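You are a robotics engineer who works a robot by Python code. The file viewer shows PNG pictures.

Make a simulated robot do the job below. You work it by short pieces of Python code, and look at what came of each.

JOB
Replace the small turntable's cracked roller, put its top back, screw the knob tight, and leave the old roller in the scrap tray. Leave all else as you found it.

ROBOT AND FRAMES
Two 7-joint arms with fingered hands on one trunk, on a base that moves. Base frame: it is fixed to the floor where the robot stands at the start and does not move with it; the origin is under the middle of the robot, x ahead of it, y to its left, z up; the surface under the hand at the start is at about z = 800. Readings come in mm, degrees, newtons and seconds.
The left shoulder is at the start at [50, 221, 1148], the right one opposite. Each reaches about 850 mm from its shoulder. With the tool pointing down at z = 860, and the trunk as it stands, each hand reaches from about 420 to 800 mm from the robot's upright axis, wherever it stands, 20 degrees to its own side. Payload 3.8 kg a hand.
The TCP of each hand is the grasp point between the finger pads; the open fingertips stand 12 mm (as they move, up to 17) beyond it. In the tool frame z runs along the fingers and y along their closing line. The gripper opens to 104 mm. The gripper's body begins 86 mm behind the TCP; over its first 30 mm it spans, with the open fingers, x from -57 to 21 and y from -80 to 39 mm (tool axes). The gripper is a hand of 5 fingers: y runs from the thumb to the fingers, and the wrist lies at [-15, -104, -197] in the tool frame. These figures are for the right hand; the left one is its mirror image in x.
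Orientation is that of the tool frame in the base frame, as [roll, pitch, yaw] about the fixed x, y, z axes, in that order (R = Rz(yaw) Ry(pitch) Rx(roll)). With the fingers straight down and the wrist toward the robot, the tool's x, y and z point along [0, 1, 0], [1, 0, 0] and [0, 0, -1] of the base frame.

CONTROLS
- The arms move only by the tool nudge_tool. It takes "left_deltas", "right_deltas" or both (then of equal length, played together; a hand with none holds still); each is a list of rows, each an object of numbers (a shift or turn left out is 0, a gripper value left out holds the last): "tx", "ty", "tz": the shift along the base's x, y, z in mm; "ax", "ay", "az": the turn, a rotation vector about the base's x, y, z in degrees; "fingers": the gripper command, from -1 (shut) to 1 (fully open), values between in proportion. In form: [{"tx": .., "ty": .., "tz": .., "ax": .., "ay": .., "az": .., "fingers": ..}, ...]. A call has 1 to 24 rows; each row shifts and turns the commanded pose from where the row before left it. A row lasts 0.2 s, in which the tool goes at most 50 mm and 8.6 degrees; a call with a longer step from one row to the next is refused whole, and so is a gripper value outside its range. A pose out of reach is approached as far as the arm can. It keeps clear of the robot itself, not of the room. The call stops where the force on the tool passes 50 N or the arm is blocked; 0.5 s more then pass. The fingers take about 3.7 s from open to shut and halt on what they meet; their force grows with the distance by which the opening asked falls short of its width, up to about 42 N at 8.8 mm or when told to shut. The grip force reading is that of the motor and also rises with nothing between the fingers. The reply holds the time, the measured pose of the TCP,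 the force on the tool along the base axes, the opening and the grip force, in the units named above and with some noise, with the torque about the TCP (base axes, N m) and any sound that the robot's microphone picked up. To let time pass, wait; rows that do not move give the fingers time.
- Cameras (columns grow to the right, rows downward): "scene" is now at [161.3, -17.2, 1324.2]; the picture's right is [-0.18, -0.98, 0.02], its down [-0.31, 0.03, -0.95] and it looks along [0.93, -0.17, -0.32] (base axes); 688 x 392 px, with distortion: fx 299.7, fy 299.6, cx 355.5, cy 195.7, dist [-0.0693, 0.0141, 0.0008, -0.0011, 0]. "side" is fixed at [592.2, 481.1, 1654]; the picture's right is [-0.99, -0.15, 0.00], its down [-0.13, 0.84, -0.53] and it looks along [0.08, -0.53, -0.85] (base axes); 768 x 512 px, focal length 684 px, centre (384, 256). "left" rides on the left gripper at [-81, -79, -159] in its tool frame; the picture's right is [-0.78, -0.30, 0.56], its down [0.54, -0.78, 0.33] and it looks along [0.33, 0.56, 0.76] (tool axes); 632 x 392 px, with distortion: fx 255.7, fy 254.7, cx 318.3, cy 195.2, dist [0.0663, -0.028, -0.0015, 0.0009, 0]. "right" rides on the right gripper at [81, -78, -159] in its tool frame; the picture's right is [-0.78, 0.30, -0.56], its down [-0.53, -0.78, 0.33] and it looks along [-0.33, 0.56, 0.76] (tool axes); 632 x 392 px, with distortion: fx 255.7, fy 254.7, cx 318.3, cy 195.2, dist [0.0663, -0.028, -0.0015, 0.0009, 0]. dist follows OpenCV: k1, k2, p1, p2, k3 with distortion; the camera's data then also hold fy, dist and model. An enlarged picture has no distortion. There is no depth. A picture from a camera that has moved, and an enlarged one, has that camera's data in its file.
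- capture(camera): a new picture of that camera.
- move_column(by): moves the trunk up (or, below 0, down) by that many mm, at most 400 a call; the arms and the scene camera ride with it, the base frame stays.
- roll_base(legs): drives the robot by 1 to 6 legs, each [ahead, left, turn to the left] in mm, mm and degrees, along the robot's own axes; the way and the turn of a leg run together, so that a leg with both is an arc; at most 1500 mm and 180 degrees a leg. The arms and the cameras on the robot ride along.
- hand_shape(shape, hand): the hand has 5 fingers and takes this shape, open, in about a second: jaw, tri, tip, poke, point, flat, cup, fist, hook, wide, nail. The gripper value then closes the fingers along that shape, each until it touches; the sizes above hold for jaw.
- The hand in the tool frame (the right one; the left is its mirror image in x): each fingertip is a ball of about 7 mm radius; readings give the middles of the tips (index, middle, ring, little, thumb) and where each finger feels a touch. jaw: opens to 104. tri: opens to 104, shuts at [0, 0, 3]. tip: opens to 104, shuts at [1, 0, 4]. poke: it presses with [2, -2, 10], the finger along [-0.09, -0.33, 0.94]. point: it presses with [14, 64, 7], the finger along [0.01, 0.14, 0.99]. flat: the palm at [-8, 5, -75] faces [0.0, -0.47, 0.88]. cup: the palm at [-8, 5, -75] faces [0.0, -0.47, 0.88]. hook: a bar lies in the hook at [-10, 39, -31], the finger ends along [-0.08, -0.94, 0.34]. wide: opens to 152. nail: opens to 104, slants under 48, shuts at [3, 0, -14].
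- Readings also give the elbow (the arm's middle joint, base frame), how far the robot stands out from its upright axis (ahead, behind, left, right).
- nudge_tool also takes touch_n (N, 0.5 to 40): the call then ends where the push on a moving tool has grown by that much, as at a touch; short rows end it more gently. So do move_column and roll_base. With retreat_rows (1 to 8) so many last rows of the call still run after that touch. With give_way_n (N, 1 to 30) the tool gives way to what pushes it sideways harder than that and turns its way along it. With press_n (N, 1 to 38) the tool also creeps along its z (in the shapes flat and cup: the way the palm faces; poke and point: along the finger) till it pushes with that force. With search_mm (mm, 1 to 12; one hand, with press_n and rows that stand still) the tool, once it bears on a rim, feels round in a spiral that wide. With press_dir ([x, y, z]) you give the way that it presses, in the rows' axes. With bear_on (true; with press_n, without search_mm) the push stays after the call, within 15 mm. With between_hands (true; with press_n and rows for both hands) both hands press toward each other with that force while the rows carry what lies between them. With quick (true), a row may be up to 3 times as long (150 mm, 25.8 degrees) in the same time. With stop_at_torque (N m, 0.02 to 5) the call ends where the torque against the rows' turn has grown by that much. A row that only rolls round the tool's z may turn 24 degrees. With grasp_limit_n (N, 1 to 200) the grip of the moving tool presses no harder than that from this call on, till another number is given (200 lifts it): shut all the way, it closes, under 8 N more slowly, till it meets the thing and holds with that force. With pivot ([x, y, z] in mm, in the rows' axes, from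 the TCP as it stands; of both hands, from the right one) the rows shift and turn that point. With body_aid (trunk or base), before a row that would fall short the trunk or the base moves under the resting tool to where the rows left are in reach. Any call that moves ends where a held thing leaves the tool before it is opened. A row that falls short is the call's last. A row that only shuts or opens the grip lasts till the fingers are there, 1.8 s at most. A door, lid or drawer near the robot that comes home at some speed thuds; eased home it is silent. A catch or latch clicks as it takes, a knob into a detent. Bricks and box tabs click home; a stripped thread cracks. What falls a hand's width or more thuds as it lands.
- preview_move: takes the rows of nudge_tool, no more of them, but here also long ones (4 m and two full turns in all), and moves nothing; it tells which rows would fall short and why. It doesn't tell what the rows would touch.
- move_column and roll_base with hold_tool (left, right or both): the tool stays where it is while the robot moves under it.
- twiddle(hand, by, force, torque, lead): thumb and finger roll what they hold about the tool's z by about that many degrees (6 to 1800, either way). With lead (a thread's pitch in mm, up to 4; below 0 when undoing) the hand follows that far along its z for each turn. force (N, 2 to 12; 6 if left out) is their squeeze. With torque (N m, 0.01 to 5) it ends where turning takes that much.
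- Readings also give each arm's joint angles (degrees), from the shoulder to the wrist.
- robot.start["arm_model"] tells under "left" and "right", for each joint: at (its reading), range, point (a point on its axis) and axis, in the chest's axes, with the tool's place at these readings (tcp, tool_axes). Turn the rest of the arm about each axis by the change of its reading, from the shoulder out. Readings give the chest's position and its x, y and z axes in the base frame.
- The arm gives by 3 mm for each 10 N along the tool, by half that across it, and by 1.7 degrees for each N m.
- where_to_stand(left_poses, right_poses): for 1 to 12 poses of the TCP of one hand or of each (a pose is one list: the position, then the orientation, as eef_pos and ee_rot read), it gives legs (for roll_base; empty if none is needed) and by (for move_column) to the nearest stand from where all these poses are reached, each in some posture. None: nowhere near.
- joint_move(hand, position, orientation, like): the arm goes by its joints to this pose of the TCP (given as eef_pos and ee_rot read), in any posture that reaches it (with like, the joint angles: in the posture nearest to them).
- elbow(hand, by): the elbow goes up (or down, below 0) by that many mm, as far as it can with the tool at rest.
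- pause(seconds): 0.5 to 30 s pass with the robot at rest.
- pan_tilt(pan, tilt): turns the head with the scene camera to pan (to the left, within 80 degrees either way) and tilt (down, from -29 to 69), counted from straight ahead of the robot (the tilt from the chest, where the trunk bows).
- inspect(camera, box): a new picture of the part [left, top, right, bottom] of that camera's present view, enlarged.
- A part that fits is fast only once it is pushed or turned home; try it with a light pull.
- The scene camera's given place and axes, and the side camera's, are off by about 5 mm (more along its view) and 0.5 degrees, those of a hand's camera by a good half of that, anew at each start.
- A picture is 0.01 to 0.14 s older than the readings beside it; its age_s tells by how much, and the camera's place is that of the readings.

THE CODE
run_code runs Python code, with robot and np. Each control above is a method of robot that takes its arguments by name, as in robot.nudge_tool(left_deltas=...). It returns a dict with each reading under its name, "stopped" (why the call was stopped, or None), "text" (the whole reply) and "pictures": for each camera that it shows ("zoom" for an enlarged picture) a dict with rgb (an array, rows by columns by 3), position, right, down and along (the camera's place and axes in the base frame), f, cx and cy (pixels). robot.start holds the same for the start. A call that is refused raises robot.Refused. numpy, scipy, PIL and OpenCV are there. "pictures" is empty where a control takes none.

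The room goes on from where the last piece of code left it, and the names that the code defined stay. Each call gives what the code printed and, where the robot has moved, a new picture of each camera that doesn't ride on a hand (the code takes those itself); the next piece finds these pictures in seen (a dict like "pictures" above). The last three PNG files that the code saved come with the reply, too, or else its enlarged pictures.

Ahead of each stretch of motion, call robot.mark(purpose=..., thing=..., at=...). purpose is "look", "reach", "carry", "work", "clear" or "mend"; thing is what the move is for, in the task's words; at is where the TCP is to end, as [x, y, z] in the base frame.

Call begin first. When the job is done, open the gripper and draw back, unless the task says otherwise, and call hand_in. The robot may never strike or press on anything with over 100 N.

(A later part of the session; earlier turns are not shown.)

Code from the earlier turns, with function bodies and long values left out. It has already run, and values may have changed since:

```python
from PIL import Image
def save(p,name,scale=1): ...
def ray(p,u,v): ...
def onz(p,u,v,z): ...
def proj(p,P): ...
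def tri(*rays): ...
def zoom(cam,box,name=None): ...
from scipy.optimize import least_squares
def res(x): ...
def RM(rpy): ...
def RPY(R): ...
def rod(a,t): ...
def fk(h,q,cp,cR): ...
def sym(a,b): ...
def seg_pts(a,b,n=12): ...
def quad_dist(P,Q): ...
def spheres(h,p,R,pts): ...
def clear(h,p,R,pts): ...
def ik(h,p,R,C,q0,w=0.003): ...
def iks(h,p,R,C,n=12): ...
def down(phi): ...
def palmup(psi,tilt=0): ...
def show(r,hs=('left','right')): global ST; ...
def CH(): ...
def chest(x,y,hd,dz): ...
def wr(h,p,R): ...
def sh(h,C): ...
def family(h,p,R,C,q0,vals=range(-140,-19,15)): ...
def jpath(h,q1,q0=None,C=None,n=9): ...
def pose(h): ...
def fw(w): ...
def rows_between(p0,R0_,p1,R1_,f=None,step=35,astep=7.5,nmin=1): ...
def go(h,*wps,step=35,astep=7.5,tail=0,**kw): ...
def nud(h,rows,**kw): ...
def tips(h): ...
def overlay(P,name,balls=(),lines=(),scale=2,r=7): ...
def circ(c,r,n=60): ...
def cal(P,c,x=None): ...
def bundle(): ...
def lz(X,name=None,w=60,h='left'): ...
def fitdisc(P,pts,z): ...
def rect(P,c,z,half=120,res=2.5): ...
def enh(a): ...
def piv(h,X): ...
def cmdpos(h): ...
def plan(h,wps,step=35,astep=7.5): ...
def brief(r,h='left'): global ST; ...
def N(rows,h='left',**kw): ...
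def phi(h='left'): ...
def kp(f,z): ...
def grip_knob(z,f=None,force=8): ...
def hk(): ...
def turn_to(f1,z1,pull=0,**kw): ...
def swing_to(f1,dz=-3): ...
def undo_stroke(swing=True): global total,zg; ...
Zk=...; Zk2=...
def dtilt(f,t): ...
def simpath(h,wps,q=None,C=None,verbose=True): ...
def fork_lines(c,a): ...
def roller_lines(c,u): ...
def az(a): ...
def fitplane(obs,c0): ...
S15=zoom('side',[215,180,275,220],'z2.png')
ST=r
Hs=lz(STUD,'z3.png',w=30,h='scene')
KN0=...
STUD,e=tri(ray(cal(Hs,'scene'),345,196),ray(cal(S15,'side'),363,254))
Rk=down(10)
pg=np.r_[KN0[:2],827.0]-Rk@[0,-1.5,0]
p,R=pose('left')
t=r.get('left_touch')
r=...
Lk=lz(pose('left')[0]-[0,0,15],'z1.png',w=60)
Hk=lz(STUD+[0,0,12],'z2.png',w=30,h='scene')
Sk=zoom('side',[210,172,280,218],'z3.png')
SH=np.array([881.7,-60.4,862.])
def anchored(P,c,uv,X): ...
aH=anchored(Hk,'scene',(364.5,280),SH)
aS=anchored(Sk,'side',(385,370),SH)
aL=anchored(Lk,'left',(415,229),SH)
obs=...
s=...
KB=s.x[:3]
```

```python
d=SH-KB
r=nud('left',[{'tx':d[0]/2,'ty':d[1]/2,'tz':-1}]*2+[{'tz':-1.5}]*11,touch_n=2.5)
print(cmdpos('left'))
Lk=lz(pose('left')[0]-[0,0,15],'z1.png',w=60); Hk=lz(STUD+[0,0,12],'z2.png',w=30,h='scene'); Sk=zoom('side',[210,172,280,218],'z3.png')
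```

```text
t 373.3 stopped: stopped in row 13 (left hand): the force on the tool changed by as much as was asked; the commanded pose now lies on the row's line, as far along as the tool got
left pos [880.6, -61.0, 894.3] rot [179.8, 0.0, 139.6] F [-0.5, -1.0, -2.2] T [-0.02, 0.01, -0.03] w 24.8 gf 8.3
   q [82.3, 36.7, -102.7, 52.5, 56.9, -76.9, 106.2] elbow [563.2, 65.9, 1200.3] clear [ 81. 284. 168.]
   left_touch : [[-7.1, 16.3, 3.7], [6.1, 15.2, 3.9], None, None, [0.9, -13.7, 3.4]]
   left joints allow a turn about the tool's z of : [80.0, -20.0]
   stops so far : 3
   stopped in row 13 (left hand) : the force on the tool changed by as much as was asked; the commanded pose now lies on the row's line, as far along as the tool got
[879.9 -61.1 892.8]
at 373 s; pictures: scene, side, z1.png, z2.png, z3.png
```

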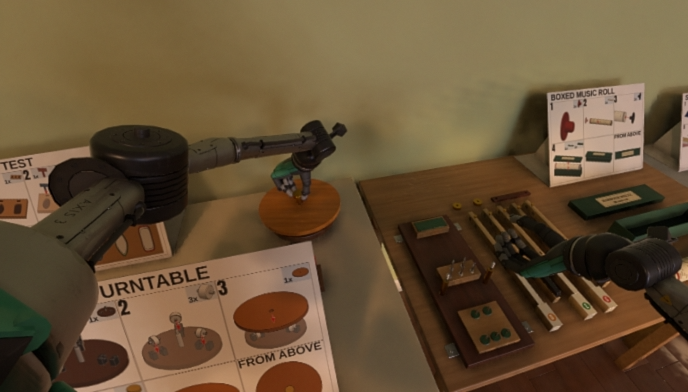

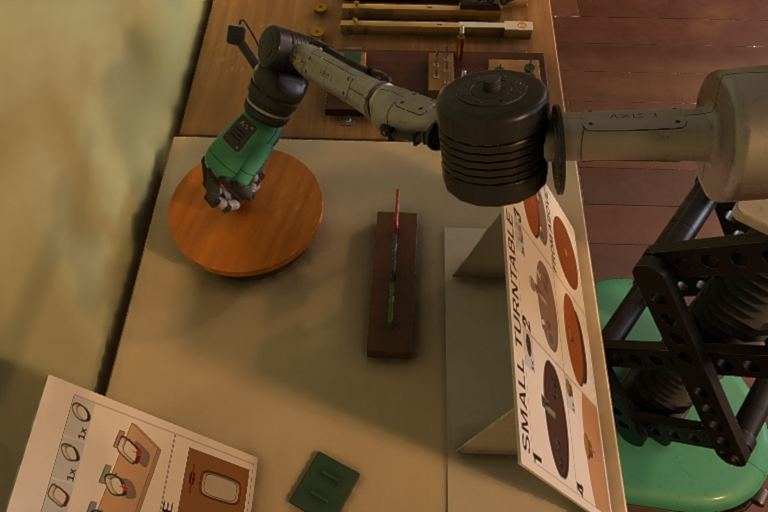

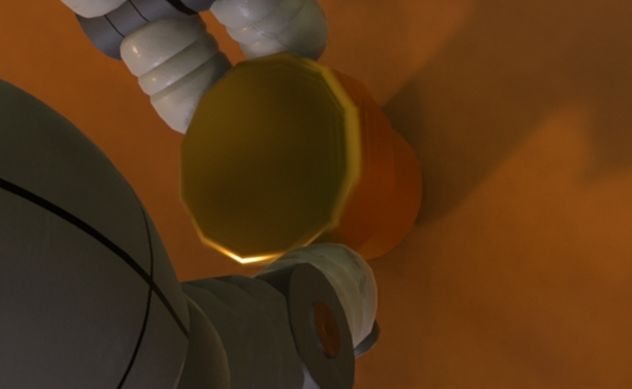

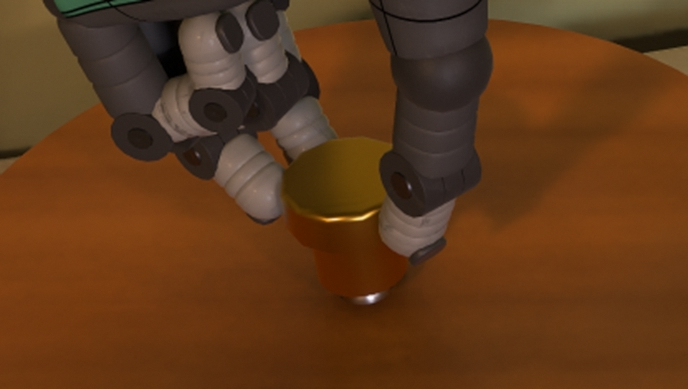

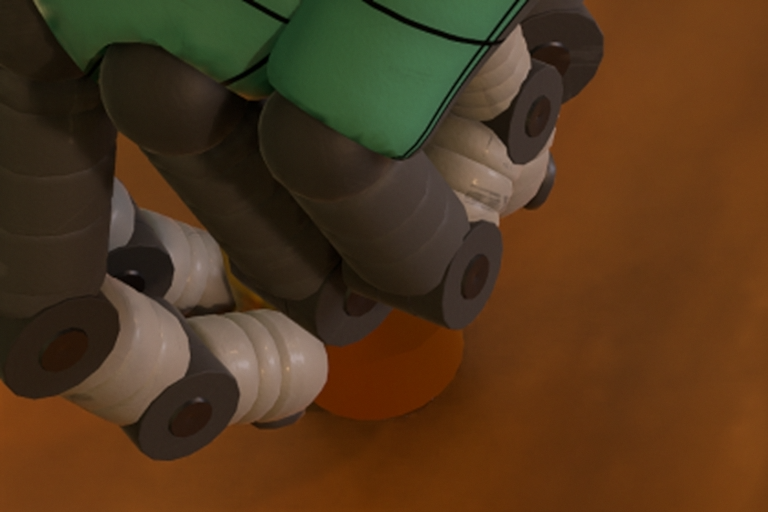

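```python
robot.mark(purpose='work',thing='knob',at=[881.5,-60.6,888])
K=np.array([881.2,-60.6,894.]); OFF=np.array([0,1.2,0])
def kp(f,z): return np.r_[K[:2],z]-down(f)@OFF
def cw_stroke(z0,z1,f1=-62,pull=0,**kw):
    f0=phi(); n=int(np.ceil(abs(f1-f0)/7.9))
    wps=[(kp(f,z),down(f)) for f,z in zip(np.linspace(f0,f1,n+1)[1:],np.linspace(z0,z1,n+1)[1:])]
    return N(plan('left',wps,astep=8.5)+[{},{}],**kw)
N([{'tz':-1.5},{}])
r=cw_stroke(891,890.3,stop_at_torque=0.15); print(r.get('left_touch'))
def hk(): return zoom('scene',[262,172,342,218])
HK=[hk()]
r=N([{'tz':2.5},{'tz':2.5},{},{},{}]); print(r.get('left_touch'),cmdpos('left'))
HK.append(hk())
Image.fromarray(np.hstack([P['rgb'][:,180:480] for P in HK[-3:]])).resize((1200,778),Image.LANCZOS).save('z1.png')
```

```text
373.8 None [880.5, -61.0, 894.0] [179.8, 0.1, 139.7] F [1.3, 0.0, 2.2] Tz 0.01 w 24.8 gf 7.7 cl 81 []
377.3 None [881.0, -59.2, 892.8] [-179.8, -0.1, 28.0] F [2.26, 0.64, 1.17] Tz 0.05 w 24.8 gf 8.4 cl 63 []
[[-7.5, 16.0, 3.9], [7.1, 14.5, 4.4], None, None, [0.2, -14.2, 2.9]]
378.4 None [881.2, -60.0, 894.3] [-179.6, 0.1, 27.9] F [2.57, -0.33, -4.88] Tz 0.0 w 24.4 gf 7.6 cl 64 []
[[-6.8, 15.6, 3.5], [6.9, 15.3, 4.3], None, None, [-0.7, -14.7, 2.4]] [880.9 -59.8 896.9]
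at 378 s; pictures: scene, side, z1.png
```

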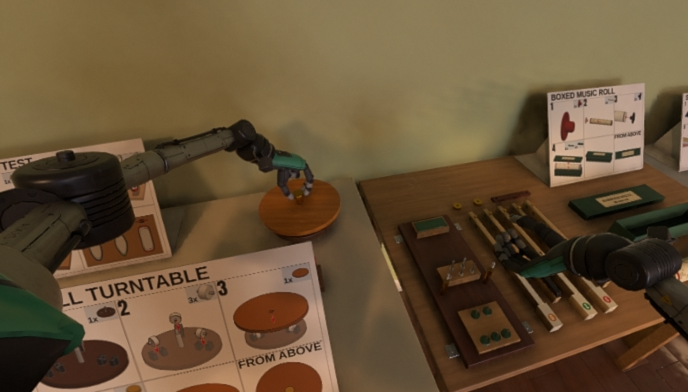

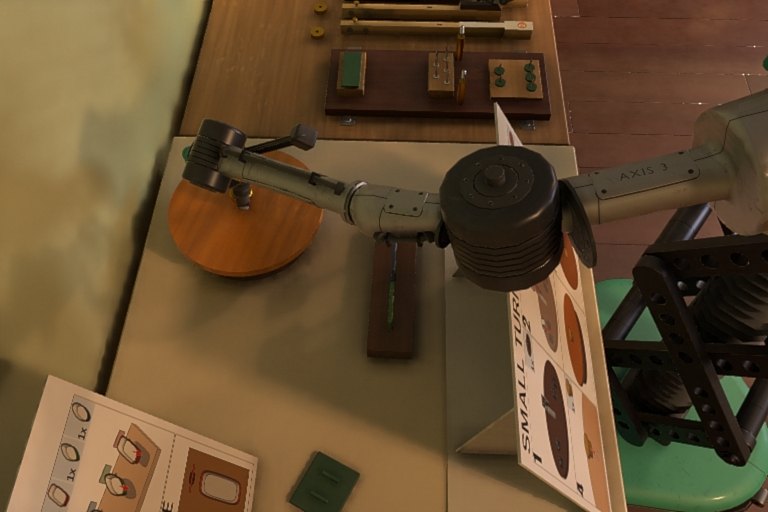

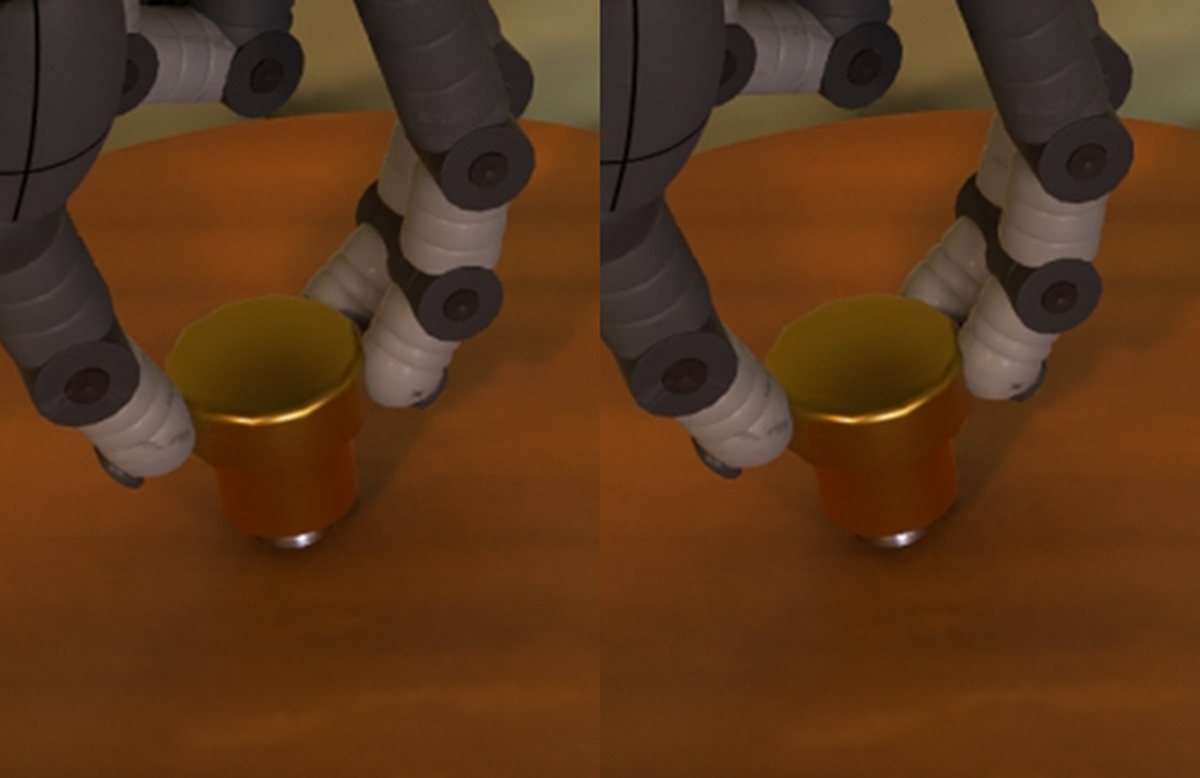

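```python
K=np.array([881.8,-60.6,893.5]); OFF=np.array([0,-1.2,0]); zg=892.5; total=112
def do_stroke(dz=1.0):
    global total,zg
    swing_to(50,dz=dz); grip_knob(zg,50); zg-=0.33
    r=cw_stroke(zg-0.6,zg-1.0,stop_at_torque=0.15); total+=50-phi(); print('   touch',r.get('left_touch'),'total',round(total))
    HK.append(hk())
    return r['stopped'] is not None or clear('left',*fk('left',r['left_joint angles'],*CH()))[0]<35 or None in [r['left_touch'][i] for i in (0,1,4)]
for i in range(5):
    if do_stroke(-4 if i==0 else 1): break
Image.fromarray(np.hstack([P['rgb'][:,200:440] for P in (HK[0],HK[-3],HK[-1])])).resize((1440,778),Image.LANCZOS).save('z1.png')
```

```text
381.2 None [880.0, -58.0, 892.7] [-179.6, -0.1, 140.1] F [-0.5, 0.2, 0.1] Tz -0.01 w 43.3 gf 0.0 cl 82 []
384.1 None [882.4, -58.9, 891.9] [179.7, 0.1, 140.1] F [0.1, 2.2, 1.4] Tz -0.02 w 24.6 gf 8.1 cl 84 []
387.7 None [883.3, -62.4, 892.9] [180.0, -0.4, 28.1] F [3.06, 1.06, 2.12] Tz 0.03 w 22.5 gf 8.1 cl 62 []
   touch [[-5.5, 12.3, 4.3], [7.1, 11.1, 4.0], None, None, [-0.9, -18.1, 3.1]] total 224
390.4 None [881.1, -62.6, 893.1] [-179.8, -0.1, 139.8] F [-0.8, -0.1, 0.1] Tz -0.01 w 43.2 gf 0.0 cl 89 []
392.4 None [882.8, -60.6, 892.1] [-180.0, 0.1, 140.2] F [-0.1, 0.6, 0.8] Tz 0.02 w 24.2 gf 6.3 cl 88 []
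396.1 None [881.0, -61.9, 891.9] [179.9, 0.2, 28.2] F [-1.01, 0.36, 1.04] Tz 0.02 w 23.4 gf 8.3 cl 64 []
   touch [[-5.9, 12.2, 4.9], [7.2, 13.6, 3.3], None, None, [0.4, -16.8, 2.5]] total 336
398.7 None [881.4, -62.2, 892.8] [179.7, -0.2, 139.9] F [-0.4, -0.1, 0.3] Tz -0.03 w 43.9 gf 0.0 cl 88 []
401.3 None [881.4, -59.1, 893.6] [-179.8, 0.0, 139.7] F [-3.2, -0.1, 0.4] Tz 0.01 w 24.4 gf 7.6 cl 88 []
404.8 None [881.2, -60.7, 891.2] [179.9, 0.0, 28.2] F [0.82, 0.66, 2.14] Tz 0.02 w 22.7 gf 7.6 cl 67 []
   touch [[-5.6, 14.0, 4.2], [7.0, 13.0, 3.8], None, None, [0.7, -16.6, 4.1]] total 448
407.4 None [883.3, -61.4, 892.5] [-179.9, 0.3, 139.8] F [-0.8, -0.2, -1.0] Tz -0.01 w 42.6 gf 0.1 cl 87 []
409.4 None [883.2, -59.0, 891.1] [179.9, -0.1, 140.1] F [0.9, 0.7, -0.1] Tz -0.02 w 21.2 gf 8.0 cl 86 []
413.0 None [882.1, -63.5, 891.1] [179.8, -0.2, 28.2] F [1.01, -2.66, 0.25] Tz 0.02 w 23.3 gf 8.4 cl 64 []
   touch [[-5.9, 11.6, 3.8], [7.5, 12.3, 4.1], None, None, [0.6, -18.0, 3.6]] total 559
415.6 None [880.9, -61.9, 892.4] [179.8, 0.1, 140.0] F [0.0, -0.4, 0.2] Tz -0.04 w 43.9 gf 0.0 cl 85 []
417.4 None [882.4, -59.6, 889.9] [-180.0, 0.1, 139.8] F [0.7, 1.3, -0.9] Tz 0.01 w 26.5 gf 8.0 cl 84 []
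421.0 None [883.1, -62.6, 890.2] [-179.9, -0.5, 28.1] F [0.63, -2.65, -0.66] Tz 0.03 w 24.6 gf 8.1 cl 61 []
   touch [[-6.8, 11.7, 3.0], [7.0, 11.9, 4.3], None, None, [0.5, -16.4, 2.6]] total 671
at 421 s; pictures: scene, side, z1.png
```

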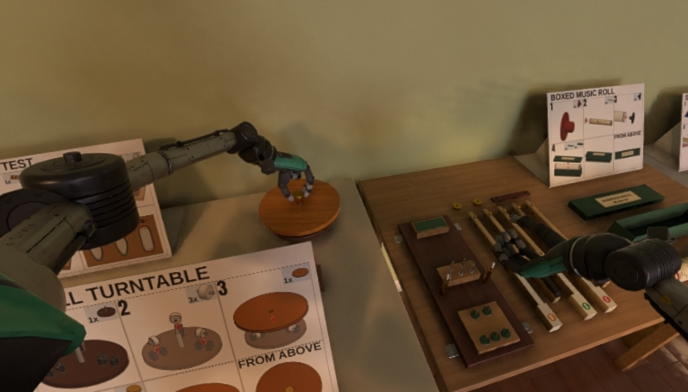

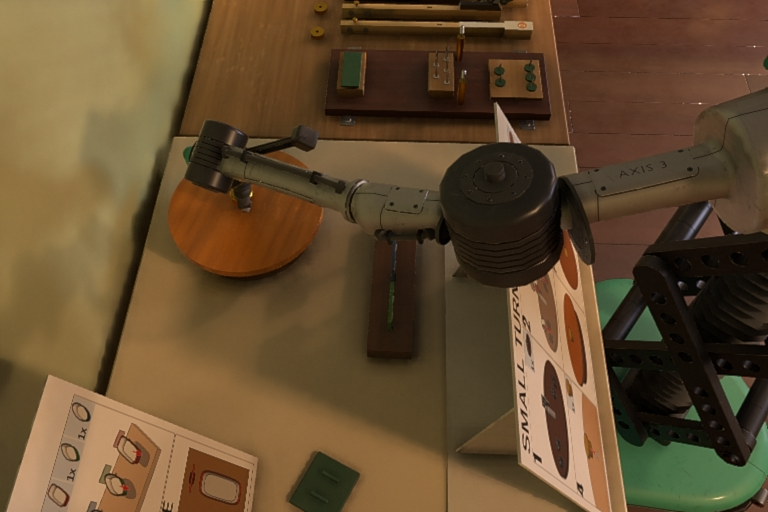

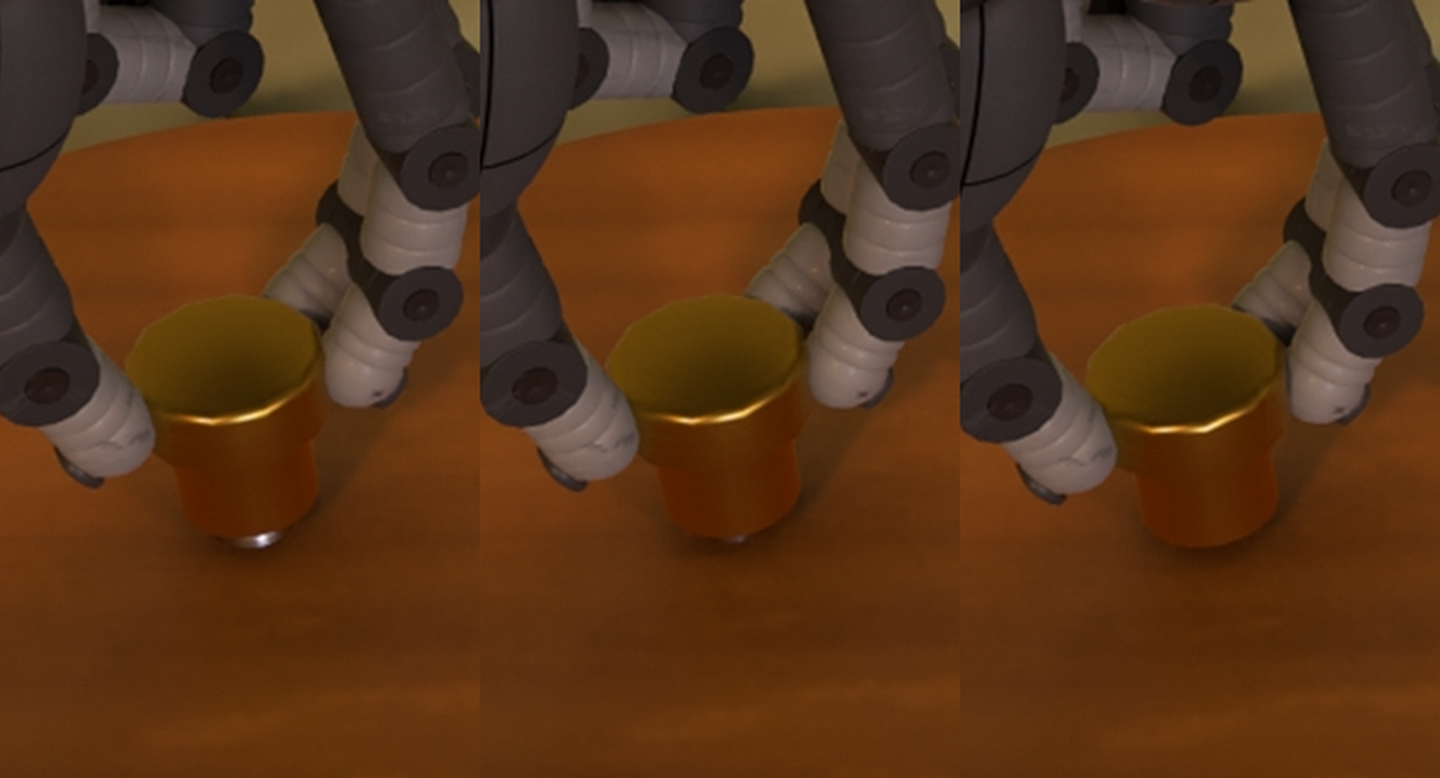

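```python
for i in range(5):
    if do_stroke() or abs(ST['left_ft_torque'][2])>0.09: break
Image.fromarray(np.hstack([P['rgb'][:,200:440] for P in (HK[-5],HK[-3],HK[-1])])).resize((1440,778),Image.LANCZOS).save('z1.png')
```

```text
423.6 None [883.8, -61.1, 890.6] [-179.5, -0.2, 140.2] F [0.2, 0.4, -0.5] Tz 0.02 w 43.8 gf 0.0 cl 89 []
425.5 None [883.5, -59.0, 891.6] [179.7, 0.0, 139.7] F [1.5, 0.7, 0.3] Tz -0.01 w 24.2 gf 7.1 cl 90 []
429.1 None [884.0, -61.7, 889.7] [179.6, -0.3, 27.9] F [0.66, -2.84, 2.27] Tz 0.03 w 23.9 gf 7.6 cl 63 []
   touch [[-6.4, 12.5, 4.6], [6.0, 12.3, 3.7], None, None, [-0.5, -17.8, 3.1]] total 783
431.8 None [882.8, -62.7, 890.8] [-179.6, -0.1, 140.1] F [-0.4, 0.4, 1.0] Tz 0.01 w 45.0 gf 0.0 cl 95 []
433.9 None [883.2, -60.6, 889.7] [179.6, 0.0, 140.0] F [0.6, 0.4, 0.1] Tz 0.02 w 26.5 gf 6.8 cl 95 []
437.5 None [882.5, -61.0, 889.7] [179.9, 0.4, 28.2] F [-0.55, -1.77, 1.82] Tz 0.0 w 23.5 gf 7.9 cl 65 []
   touch [[-6.6, 11.4, 4.8], [6.4, 13.6, 3.5], None, None, [-1.1, -16.9, 3.5]] total 895
440.1 None [882.4, -61.7, 891.9] [-179.8, 0.1, 139.9] F [0.0, 1.0, 0.5] Tz 0.02 w 44.0 gf 0.0 cl 96 []
442.0 None [883.6, -59.6, 891.0] [179.8, -0.3, 139.8] F [0.5, 1.5, 1.2] Tz 0.03 w 22.8 gf 5.9 cl 96 []
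445.6 None [882.1, -62.0, 890.3] [179.9, 0.4, 27.9] F [2.25, -1.35, 0.31] Tz 0.09 w 23.3 gf 7.4 cl 66 []
   touch [[-6.8, 11.7, 3.6], [7.5, 11.3, 4.1], None, None, [-1.0, -16.9, 3.3]] total 1007
448.4 None [880.4, -60.6, 890.5] [-179.9, 0.2, 140.2] F [0.0, 0.4, 0.3] Tz -0.01 w 44.1 gf 0.0 cl 95 []
450.4 None [882.6, -58.7, 890.7] [-179.9, 0.3, 140.3] F [0.6, 0.9, 1.5] Tz 0.01 w 22.4 gf 6.9 cl 94 []
453.9 None [883.0, -62.4, 889.5] [179.8, -0.4, 27.9] F [0.04, -1.08, 1.06] Tz 0.05 w 23.2 gf 7.6 cl 66 []
   touch [[-7.0, 12.0, 5.2], [5.9, 11.8, 3.6], None, None, [-1.4, -17.4, 3.3]] total 1119
456.7 None [881.1, -60.5, 890.5] [179.6, -0.2, 139.8] F [-0.9, 0.7, -0.4] Tz 0.03 w 43.7 gf 0.0 cl 93 []
458.8 None [883.1, -59.2, 889.9] [-179.9, -0.1, 139.9] F [0.9, 1.6, 0.6] Tz -0.03 w 23.4 gf 5.5 cl 93 []
462.4 None [883.1, -62.6, 888.2] [179.7, -0.1, 28.1] F [3.09, -2.5, 0.78] Tz 0.05 w 22.9 gf 8.6 cl 65 []
   touch [[-6.5, 13.3, 3.9], [6.4, 11.4, 4.1], None, None, [-0.1, -17.7, 3.3]] total 1231
at 462 s; pictures: scene, side, z1.png
```

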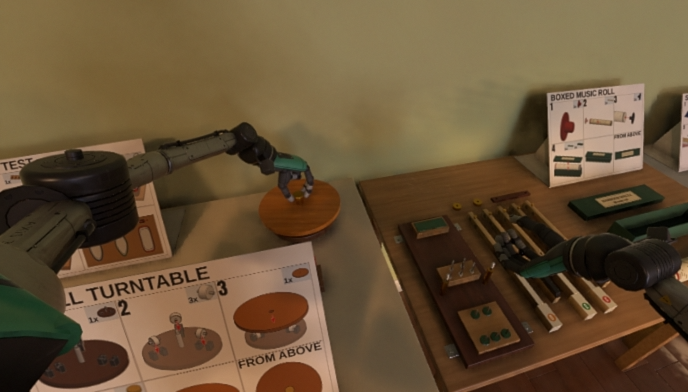

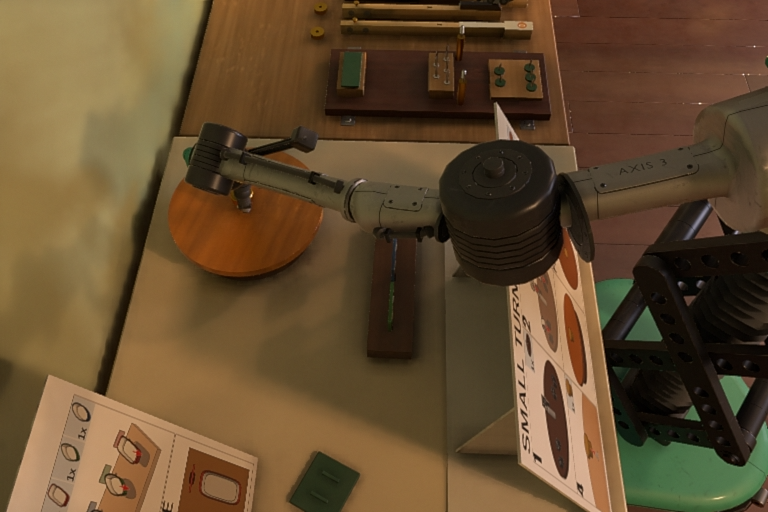

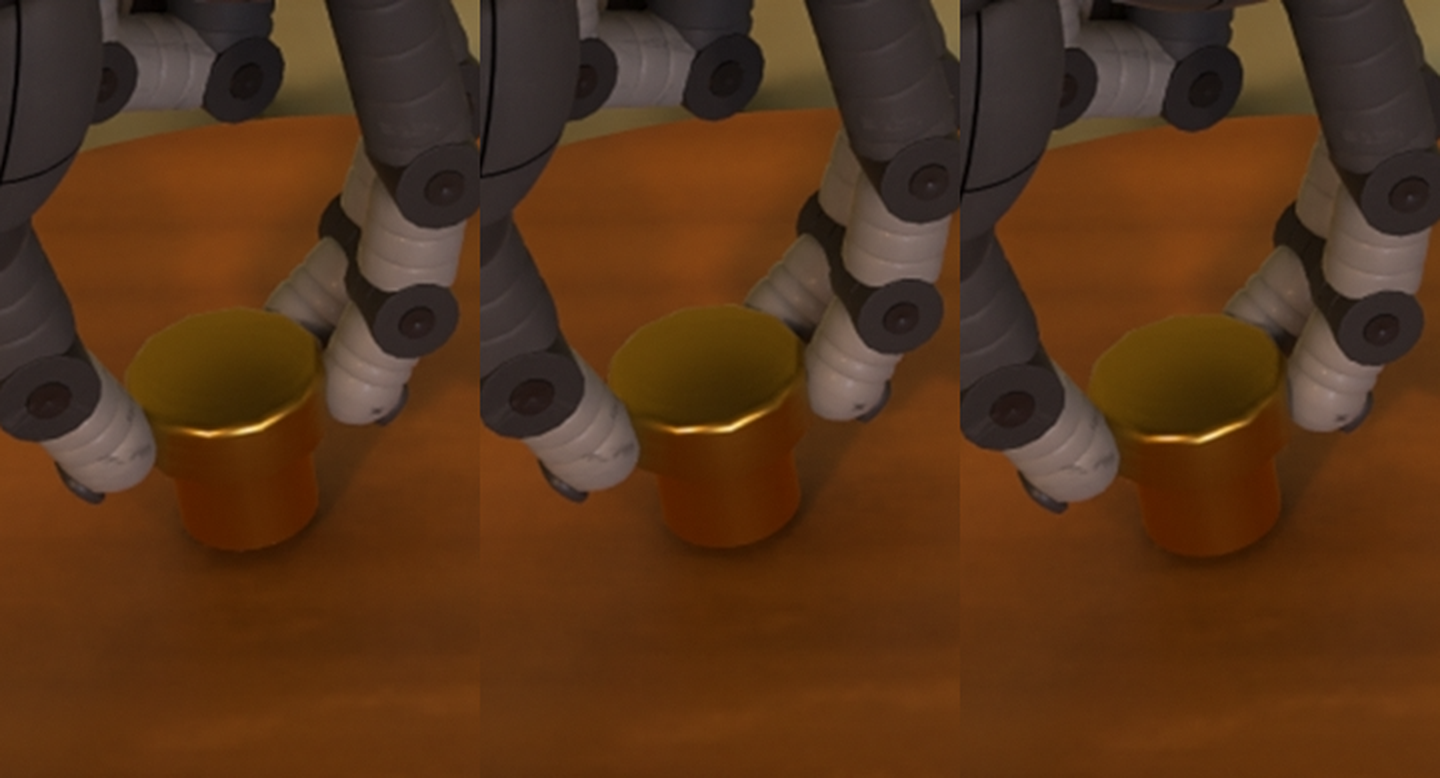

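```python
def do_stroke2(dz=1.0):
    global total,zg
    swing_to(50,dz=dz); grip_knob(zg,50,force=14); zg-=0.3
    r=cw_stroke(zg-1.5,zg-2.0,stop_at_torque=0.13); total+=50-phi(); print('   touch',r.get('left_touch'),'total',round(total))
    HK.append(hk())
    return r['stopped'] is not None or abs(ST['left_ft_torque'][2])>0.1 or None in [r['left_touch'][i] for i in (0,1,4)]
K=np.array([882.2,-60.8,890.5]); zg=max(zg,889.3)
for i in range(3):
    if do_stroke2(1 if i==0 else 2): break
Image.fromarray(np.hstack([P['rgb'][:,200:440] for P in HK[-3:]])).resize((1440,778),Image.LANCZOS).save('z1.png')
Lk=lz(K,'z2.png',w=70)
```

```text
465.0 None [882.2, -60.3, 889.1] [-179.8, 0.0, 140.2] F [0.0, -0.8, -0.1] Tz 0.03 w 44.6 gf 0.0 cl 95 []
467.0 None [882.9, -59.7, 889.5] [-180.0, 0.0, 140.0] F [1.7, 0.3, 1.2] Tz -0.01 w 23.3 gf 9.9 cl 94 []
470.6 None [882.2, -63.4, 889.8] [179.8, 0.0, 27.7] F [-2.11, -2.82, 1.03] Tz 0.01 w 21.9 gf 13.7 cl 67 []
   touch [[-7.4, 11.4, 5.3], [7.1, 11.5, 4.4], None, None, [1.0, -17.9, 3.4]] total 1344
473.3 None [882.8, -61.1, 889.6] [179.8, 0.0, 140.3] F [0.1, 0.1, 0.0] Tz -0.04 w 43.5 gf 0.1 cl 100 []
475.4 None [883.1, -58.3, 889.8] [179.9, 0.0, 139.8] F [0.7, 0.6, -0.7] Tz -0.02 w 24.1 gf 9.9 cl 98 []
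479.4 stopped in row 17 (left hand): the torque grew by the amount asked; the commanded pose is now the measured one [884.2, -61.7, 888.7] [179.6, 0.0, 28.6] F [2.23, -1.11, 2.4] Tz 0.16 w 23.0 gf 14.4 cl 67 []
   touch [[-6.9, 11.8, 4.2], [6.1, 11.0, 3.9], None, None, [-2.8, -17.8, 2.8]] total 1455
at 479 s; pictures: scene, side, z1.png, z2.png
```

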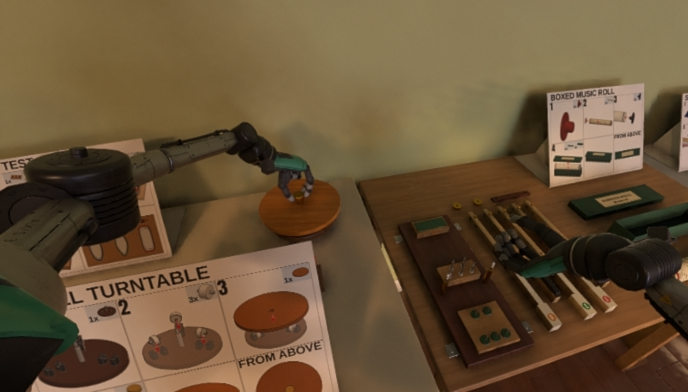

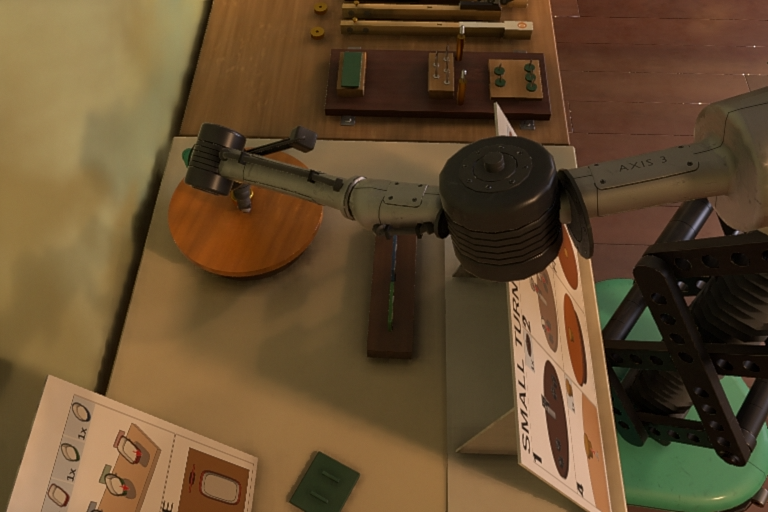

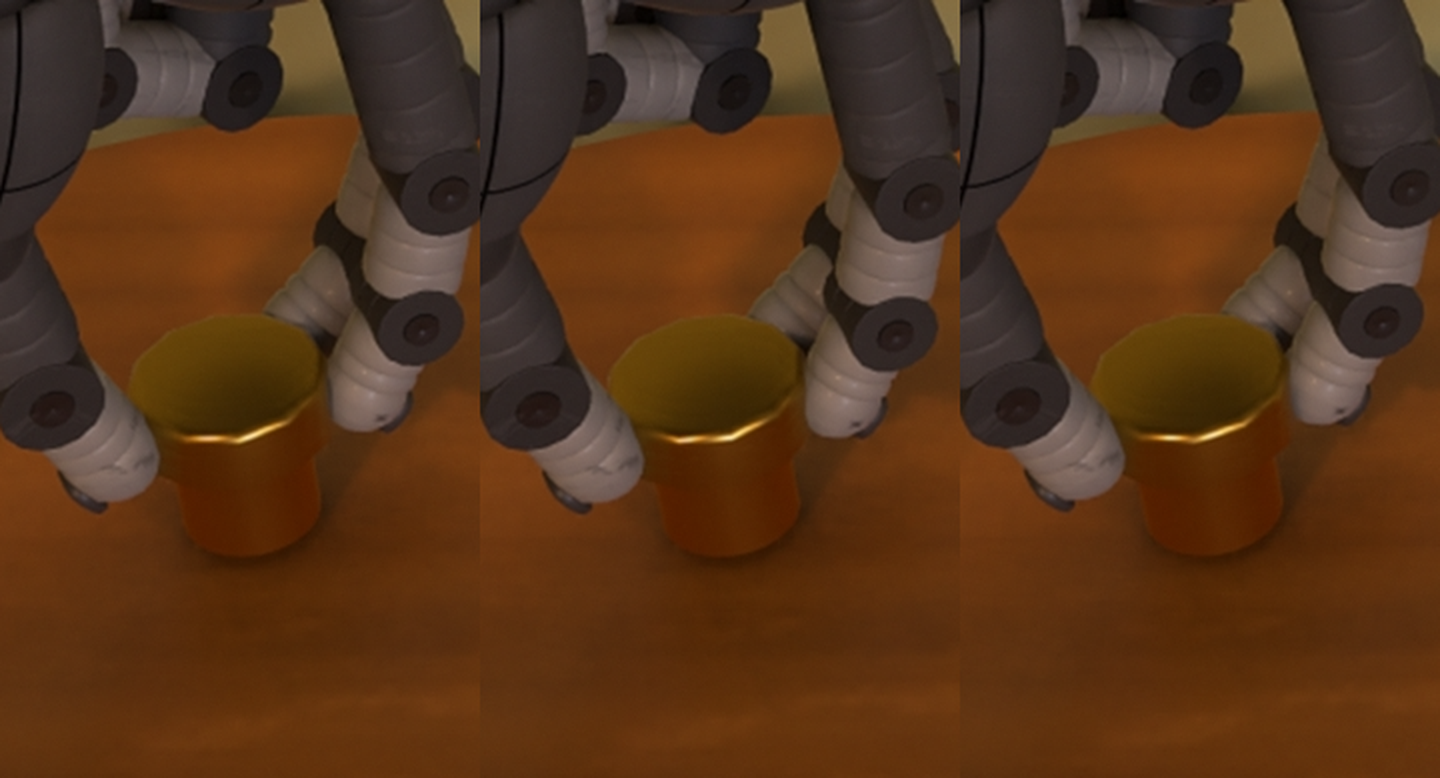

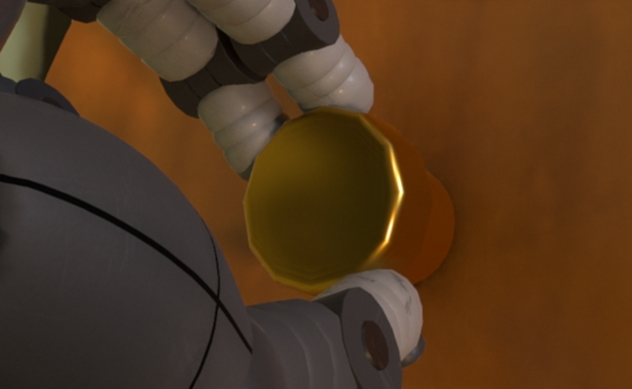

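```python
swing_to(40,dz=0)
Lk=lz(K,'z1.png',w=70); Hk=hk(); save(Hk,'z2.png')
```

```text
482.7 None [884.1, -61.6, 888.4] [179.6, 0.1, 130.3] F [0.0, 0.0, 0.3] Tz 0.01 w 43.9 gf 0.1 cl 103 []
at 483 s; pictures: scene, side, z1.png, z2.png
```

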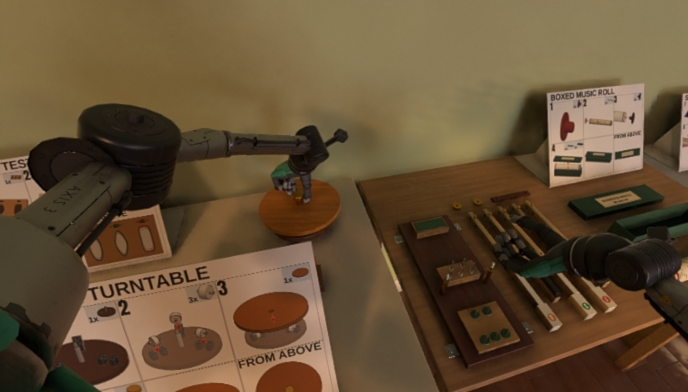

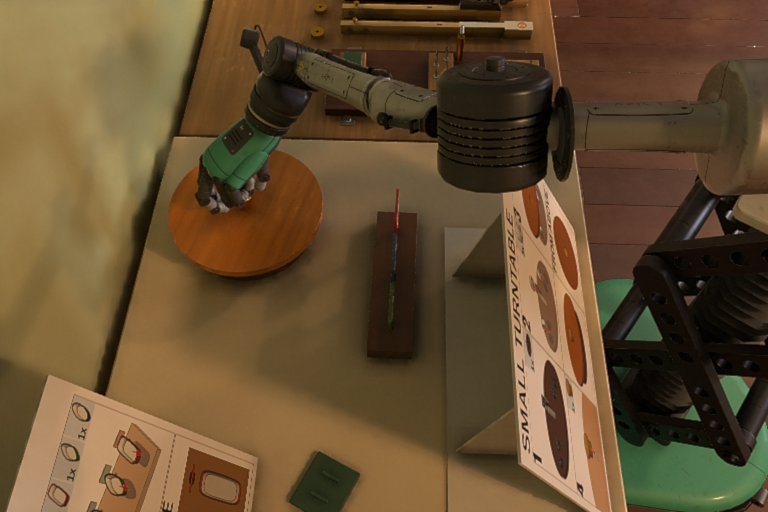

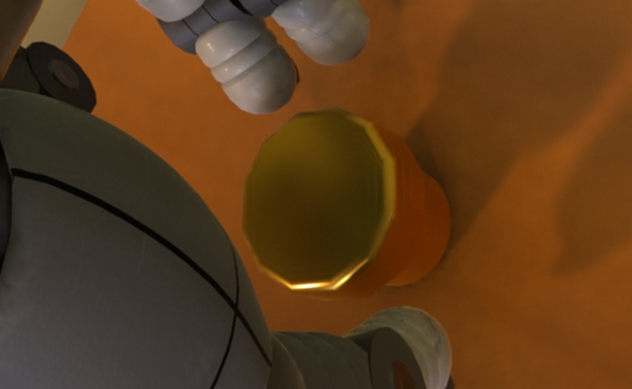

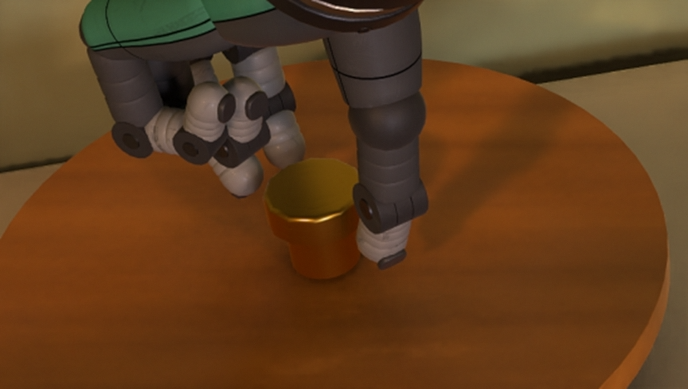

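```python
K2,e=tri(ray(cal(Lk,'left'),320,199),ray(cal(Hk,'scene'),314,189)); p,R=pose('left'); print(K2,e,(K2-p)@R)
K=np.r_[(K2[:2]+K[:2])/2,890]; print(K)
OFF=np.array([-2.8,-1.5,0])
N(plan('left',[(kp(40,889.6),down(40),fw(37))]))
p,R=pose('left'); print((K-p)@R)
r=N([{'fingers':-1},{},{},{}],grasp_limit_n=20); print(r.get('left_touch'))
r=N([{'fingers':-1},{},{},{},{}],grasp_limit_n=27,press_n=12); print(r.get('left_touch'),r['left_fingertips'])
HT0=hk(); LT0=lz(K,'z1.png',w=70); save(HT0,'z2.png')
```

```text
[882.3 -60.5 890. ] [0.043103718824527154, 0.04310371882451038] [ 2.  -0.7 -1.6]
[882.2 -60.6 890. ]
483.4 None [881.7, -58.7, 889.4] [179.9, -0.2, 129.7] F [-0.5, -0.7, 0.2] Tz 0.02 w 36.9 gf 0.0 cl 106 []
[-1.8 -0.8 -0.6]
485.4 None [881.0, -56.9, 890.2] [179.8, -0.3, 129.8] F [0.59, 1.52, 0.8] Tz -0.01 w 17.7 gf 19.9 cl 106 []
[[-7.5, 12.1, 5.4], [5.1, 9.2, 3.7], None, None, [-1.1, -17.7, 2.6]]
486.8 None [881.0, -56.8, 889.1] [179.7, 0.0, 129.9] F [-0.95, 4.13, 8.81] Tz 0.03 w 16.3 gf 27.1 cl 105 []
[[-9.0, 11.3, 4.8], [6.1, 8.5, 2.4], None, None, [-0.6, -17.9, 2.2]] [[-9.7, 14.9, 3.8], [9.4, 12.2, 3.3], [24.9, -4.9, -66.0], [36.9, -4.9, -71.5], [0.3, -21.9, 3.0]]
at 487 s; pictures: scene, side, z1.png, z2.png
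```

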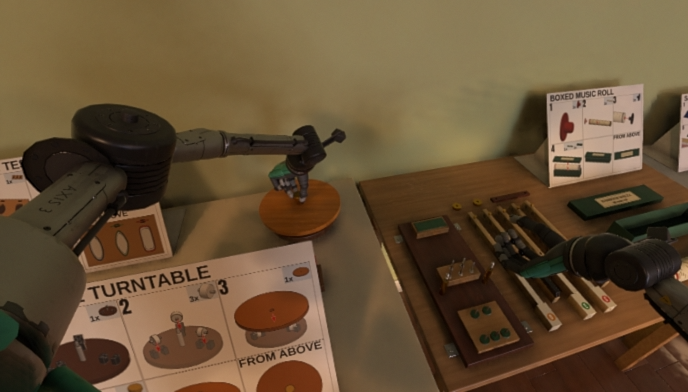

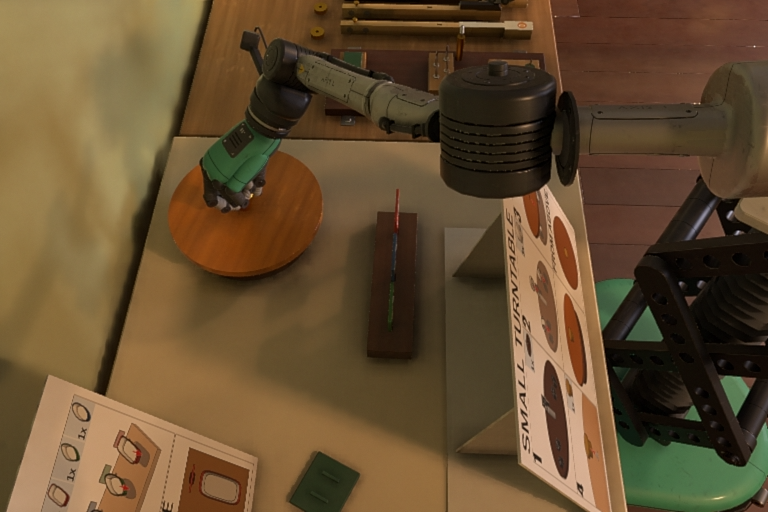

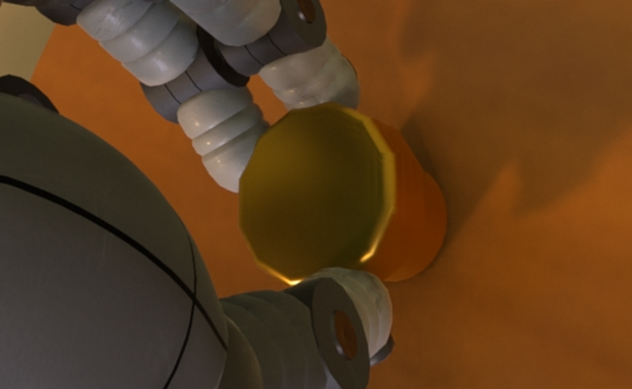

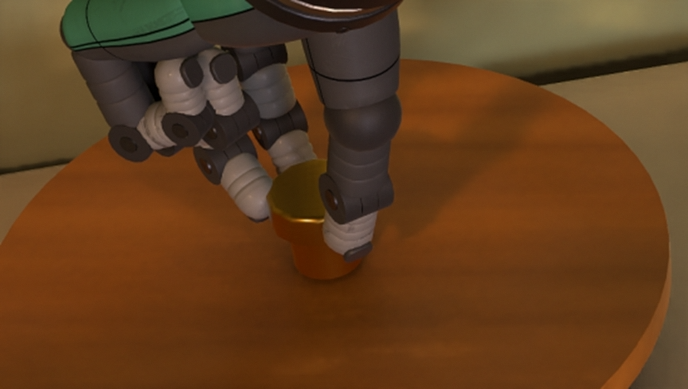

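```python
r=N([{'az':-2.5}]*7,pivot=piv('left',K),press_n=12,stop_at_torque=0.38); print(r.get('left_touch'),r['left_fingertips'],r['left_ft_torque'])
def tz_read(n=8):
    T=[];Fs=[]
    for i in range(n):
        q=robot.capture(camera='side'); T.append(q['left_ft_torque']); Fs.append(q['left_wrist_force'])
    T=np.mean(T,0);Fs=np.mean(Fs,0); rr=(K-pose('left')[0])/1000
    print('T',np.round(T,3).tolist(),'F',Fs,'about the knob',round(T[2]-(rr[0]*Fs[1]-rr[1]*Fs[0]),3))
try: tz_read()
except Exception as ex: print(ex)
HT1=hk(); LT1=lz(K,'z1.png',w=70)
Image.fromarray(np.hstack([rect(cal(P,'left'),K,890,half=24,res=8) for P in (Lk,LT0,LT1)])).save('z2.png')
Image.fromarray(np.vstack([enh(P['rgb']) for P in (HT0,HT1)])).save('z3.png')
```

```text
488.8 None [882.4, -56.4, 890.1] [179.8, 0.0, 112.8] F [-0.5, 3.3, 11.8] Tz 0.09 w 16.3 gf 27.6 cl 111 []
[[-7.9, 12.5, 5.5], [7.4, 8.0, 2.1], None, None, [-2.9, -18.0, 3.4]] [[-8.9, 15.9, 4.4], [10.0, 11.3, 3.1], [24.7, -4.0, -65.5], [36.9, -4.9, -71.5], [-1.4, -22.2, 2.0]] [-0.03, -0.02, 0.09]
'left_ft_torque'
at 489 s; pictures: scene, side, z1.png, z2.png, z3.png
```

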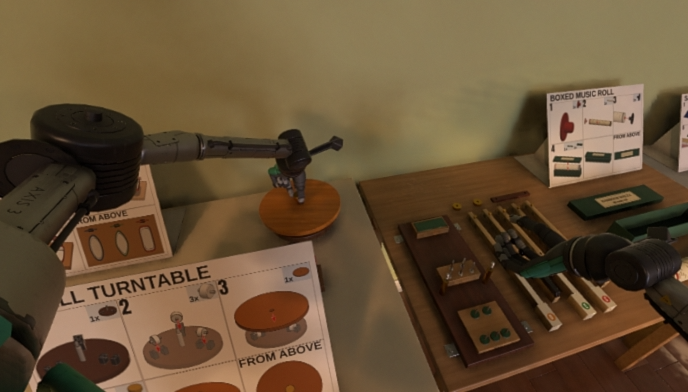

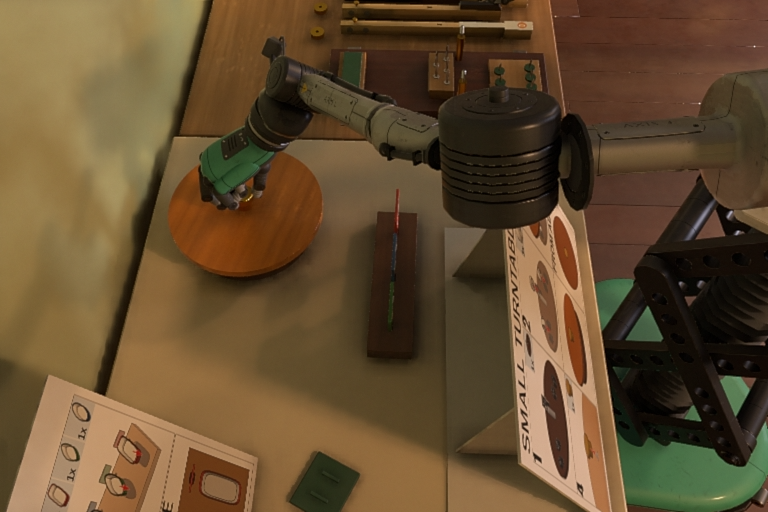

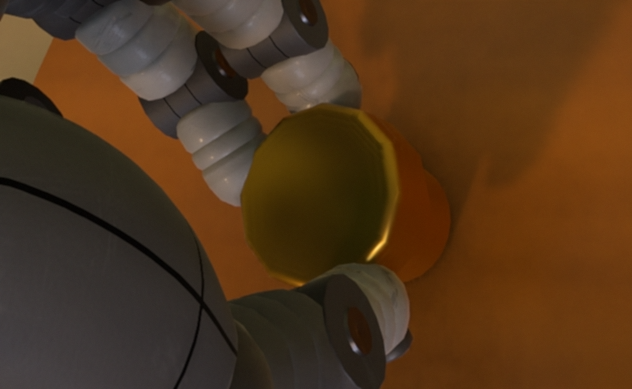

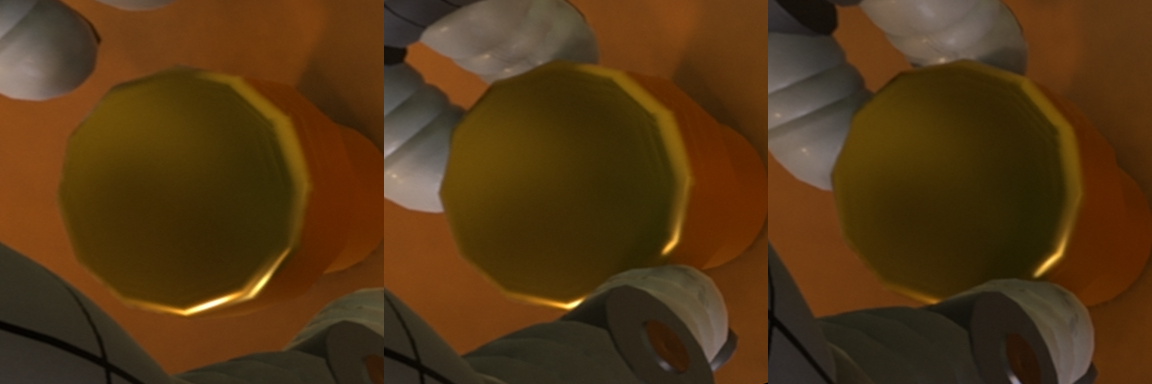

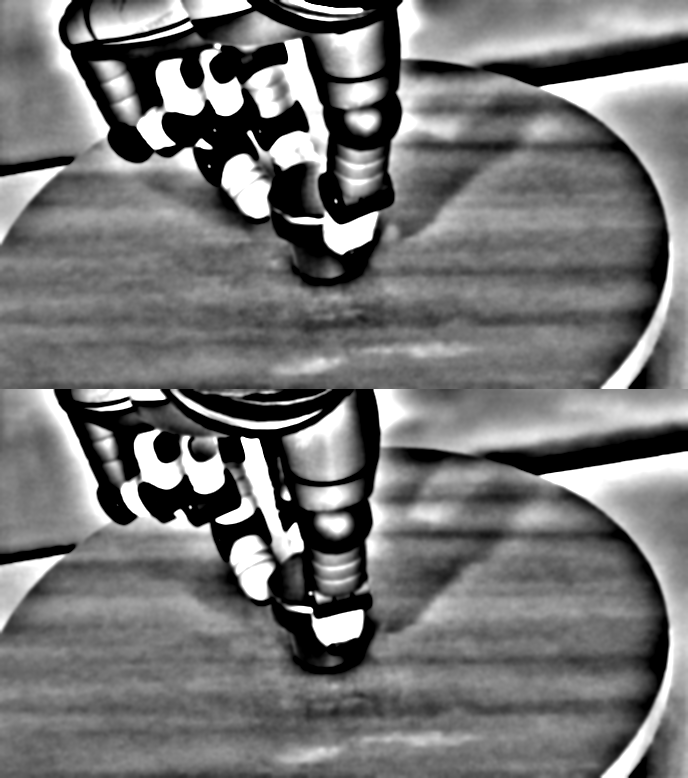

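```python
p,R=pose('left'); d=-1.2*R[:,0]/7
r=N([{'az':-2.5,'tx':d[0],'ty':d[1]}]*7,pivot=piv('left',K),press_n=12,stop_at_torque=0.3); print(r.get('left_touch'),r['left_fingertips'],r['left_ft_torque'])
HT2=hk(); LT2=lz(K,'z1.png',w=70)
Image.fromarray(np.hstack([rect(cal(P,'left'),K,890,half=24,res=8) for P in (LT0,LT1,LT2)])).save('z2.png')
Image.fromarray(np.vstack([enh(P['rgb']) for P in (HT1,HT2)])).save('z3.png')
```

```text
491.8 stopped in row 7 (left hand): the torque grew by the amount asked; the commanded pose is now the measured one [886.2, -56.4, 889.9] [180.0, 0.0, 96.5] F [-1.4, 4.3, 1.2] Tz 0.18 w 15.7 gf 27.4 cl 110 []
[[-8.1, 11.8, 4.9], [7.1, 7.0, 3.6], None, None, [1.8, -17.4, 2.6]] [[-9.8, 15.8, 4.6], [9.5, 9.7, 2.9], [24.7, -4.0, -65.5], [36.9, -4.9, -71.5], [4.0, -20.2, 1.4]] [-0.05, -0.07, 0.18]
at 492 s; pictures: scene, side, z1.png, z2.png, z3.png
```

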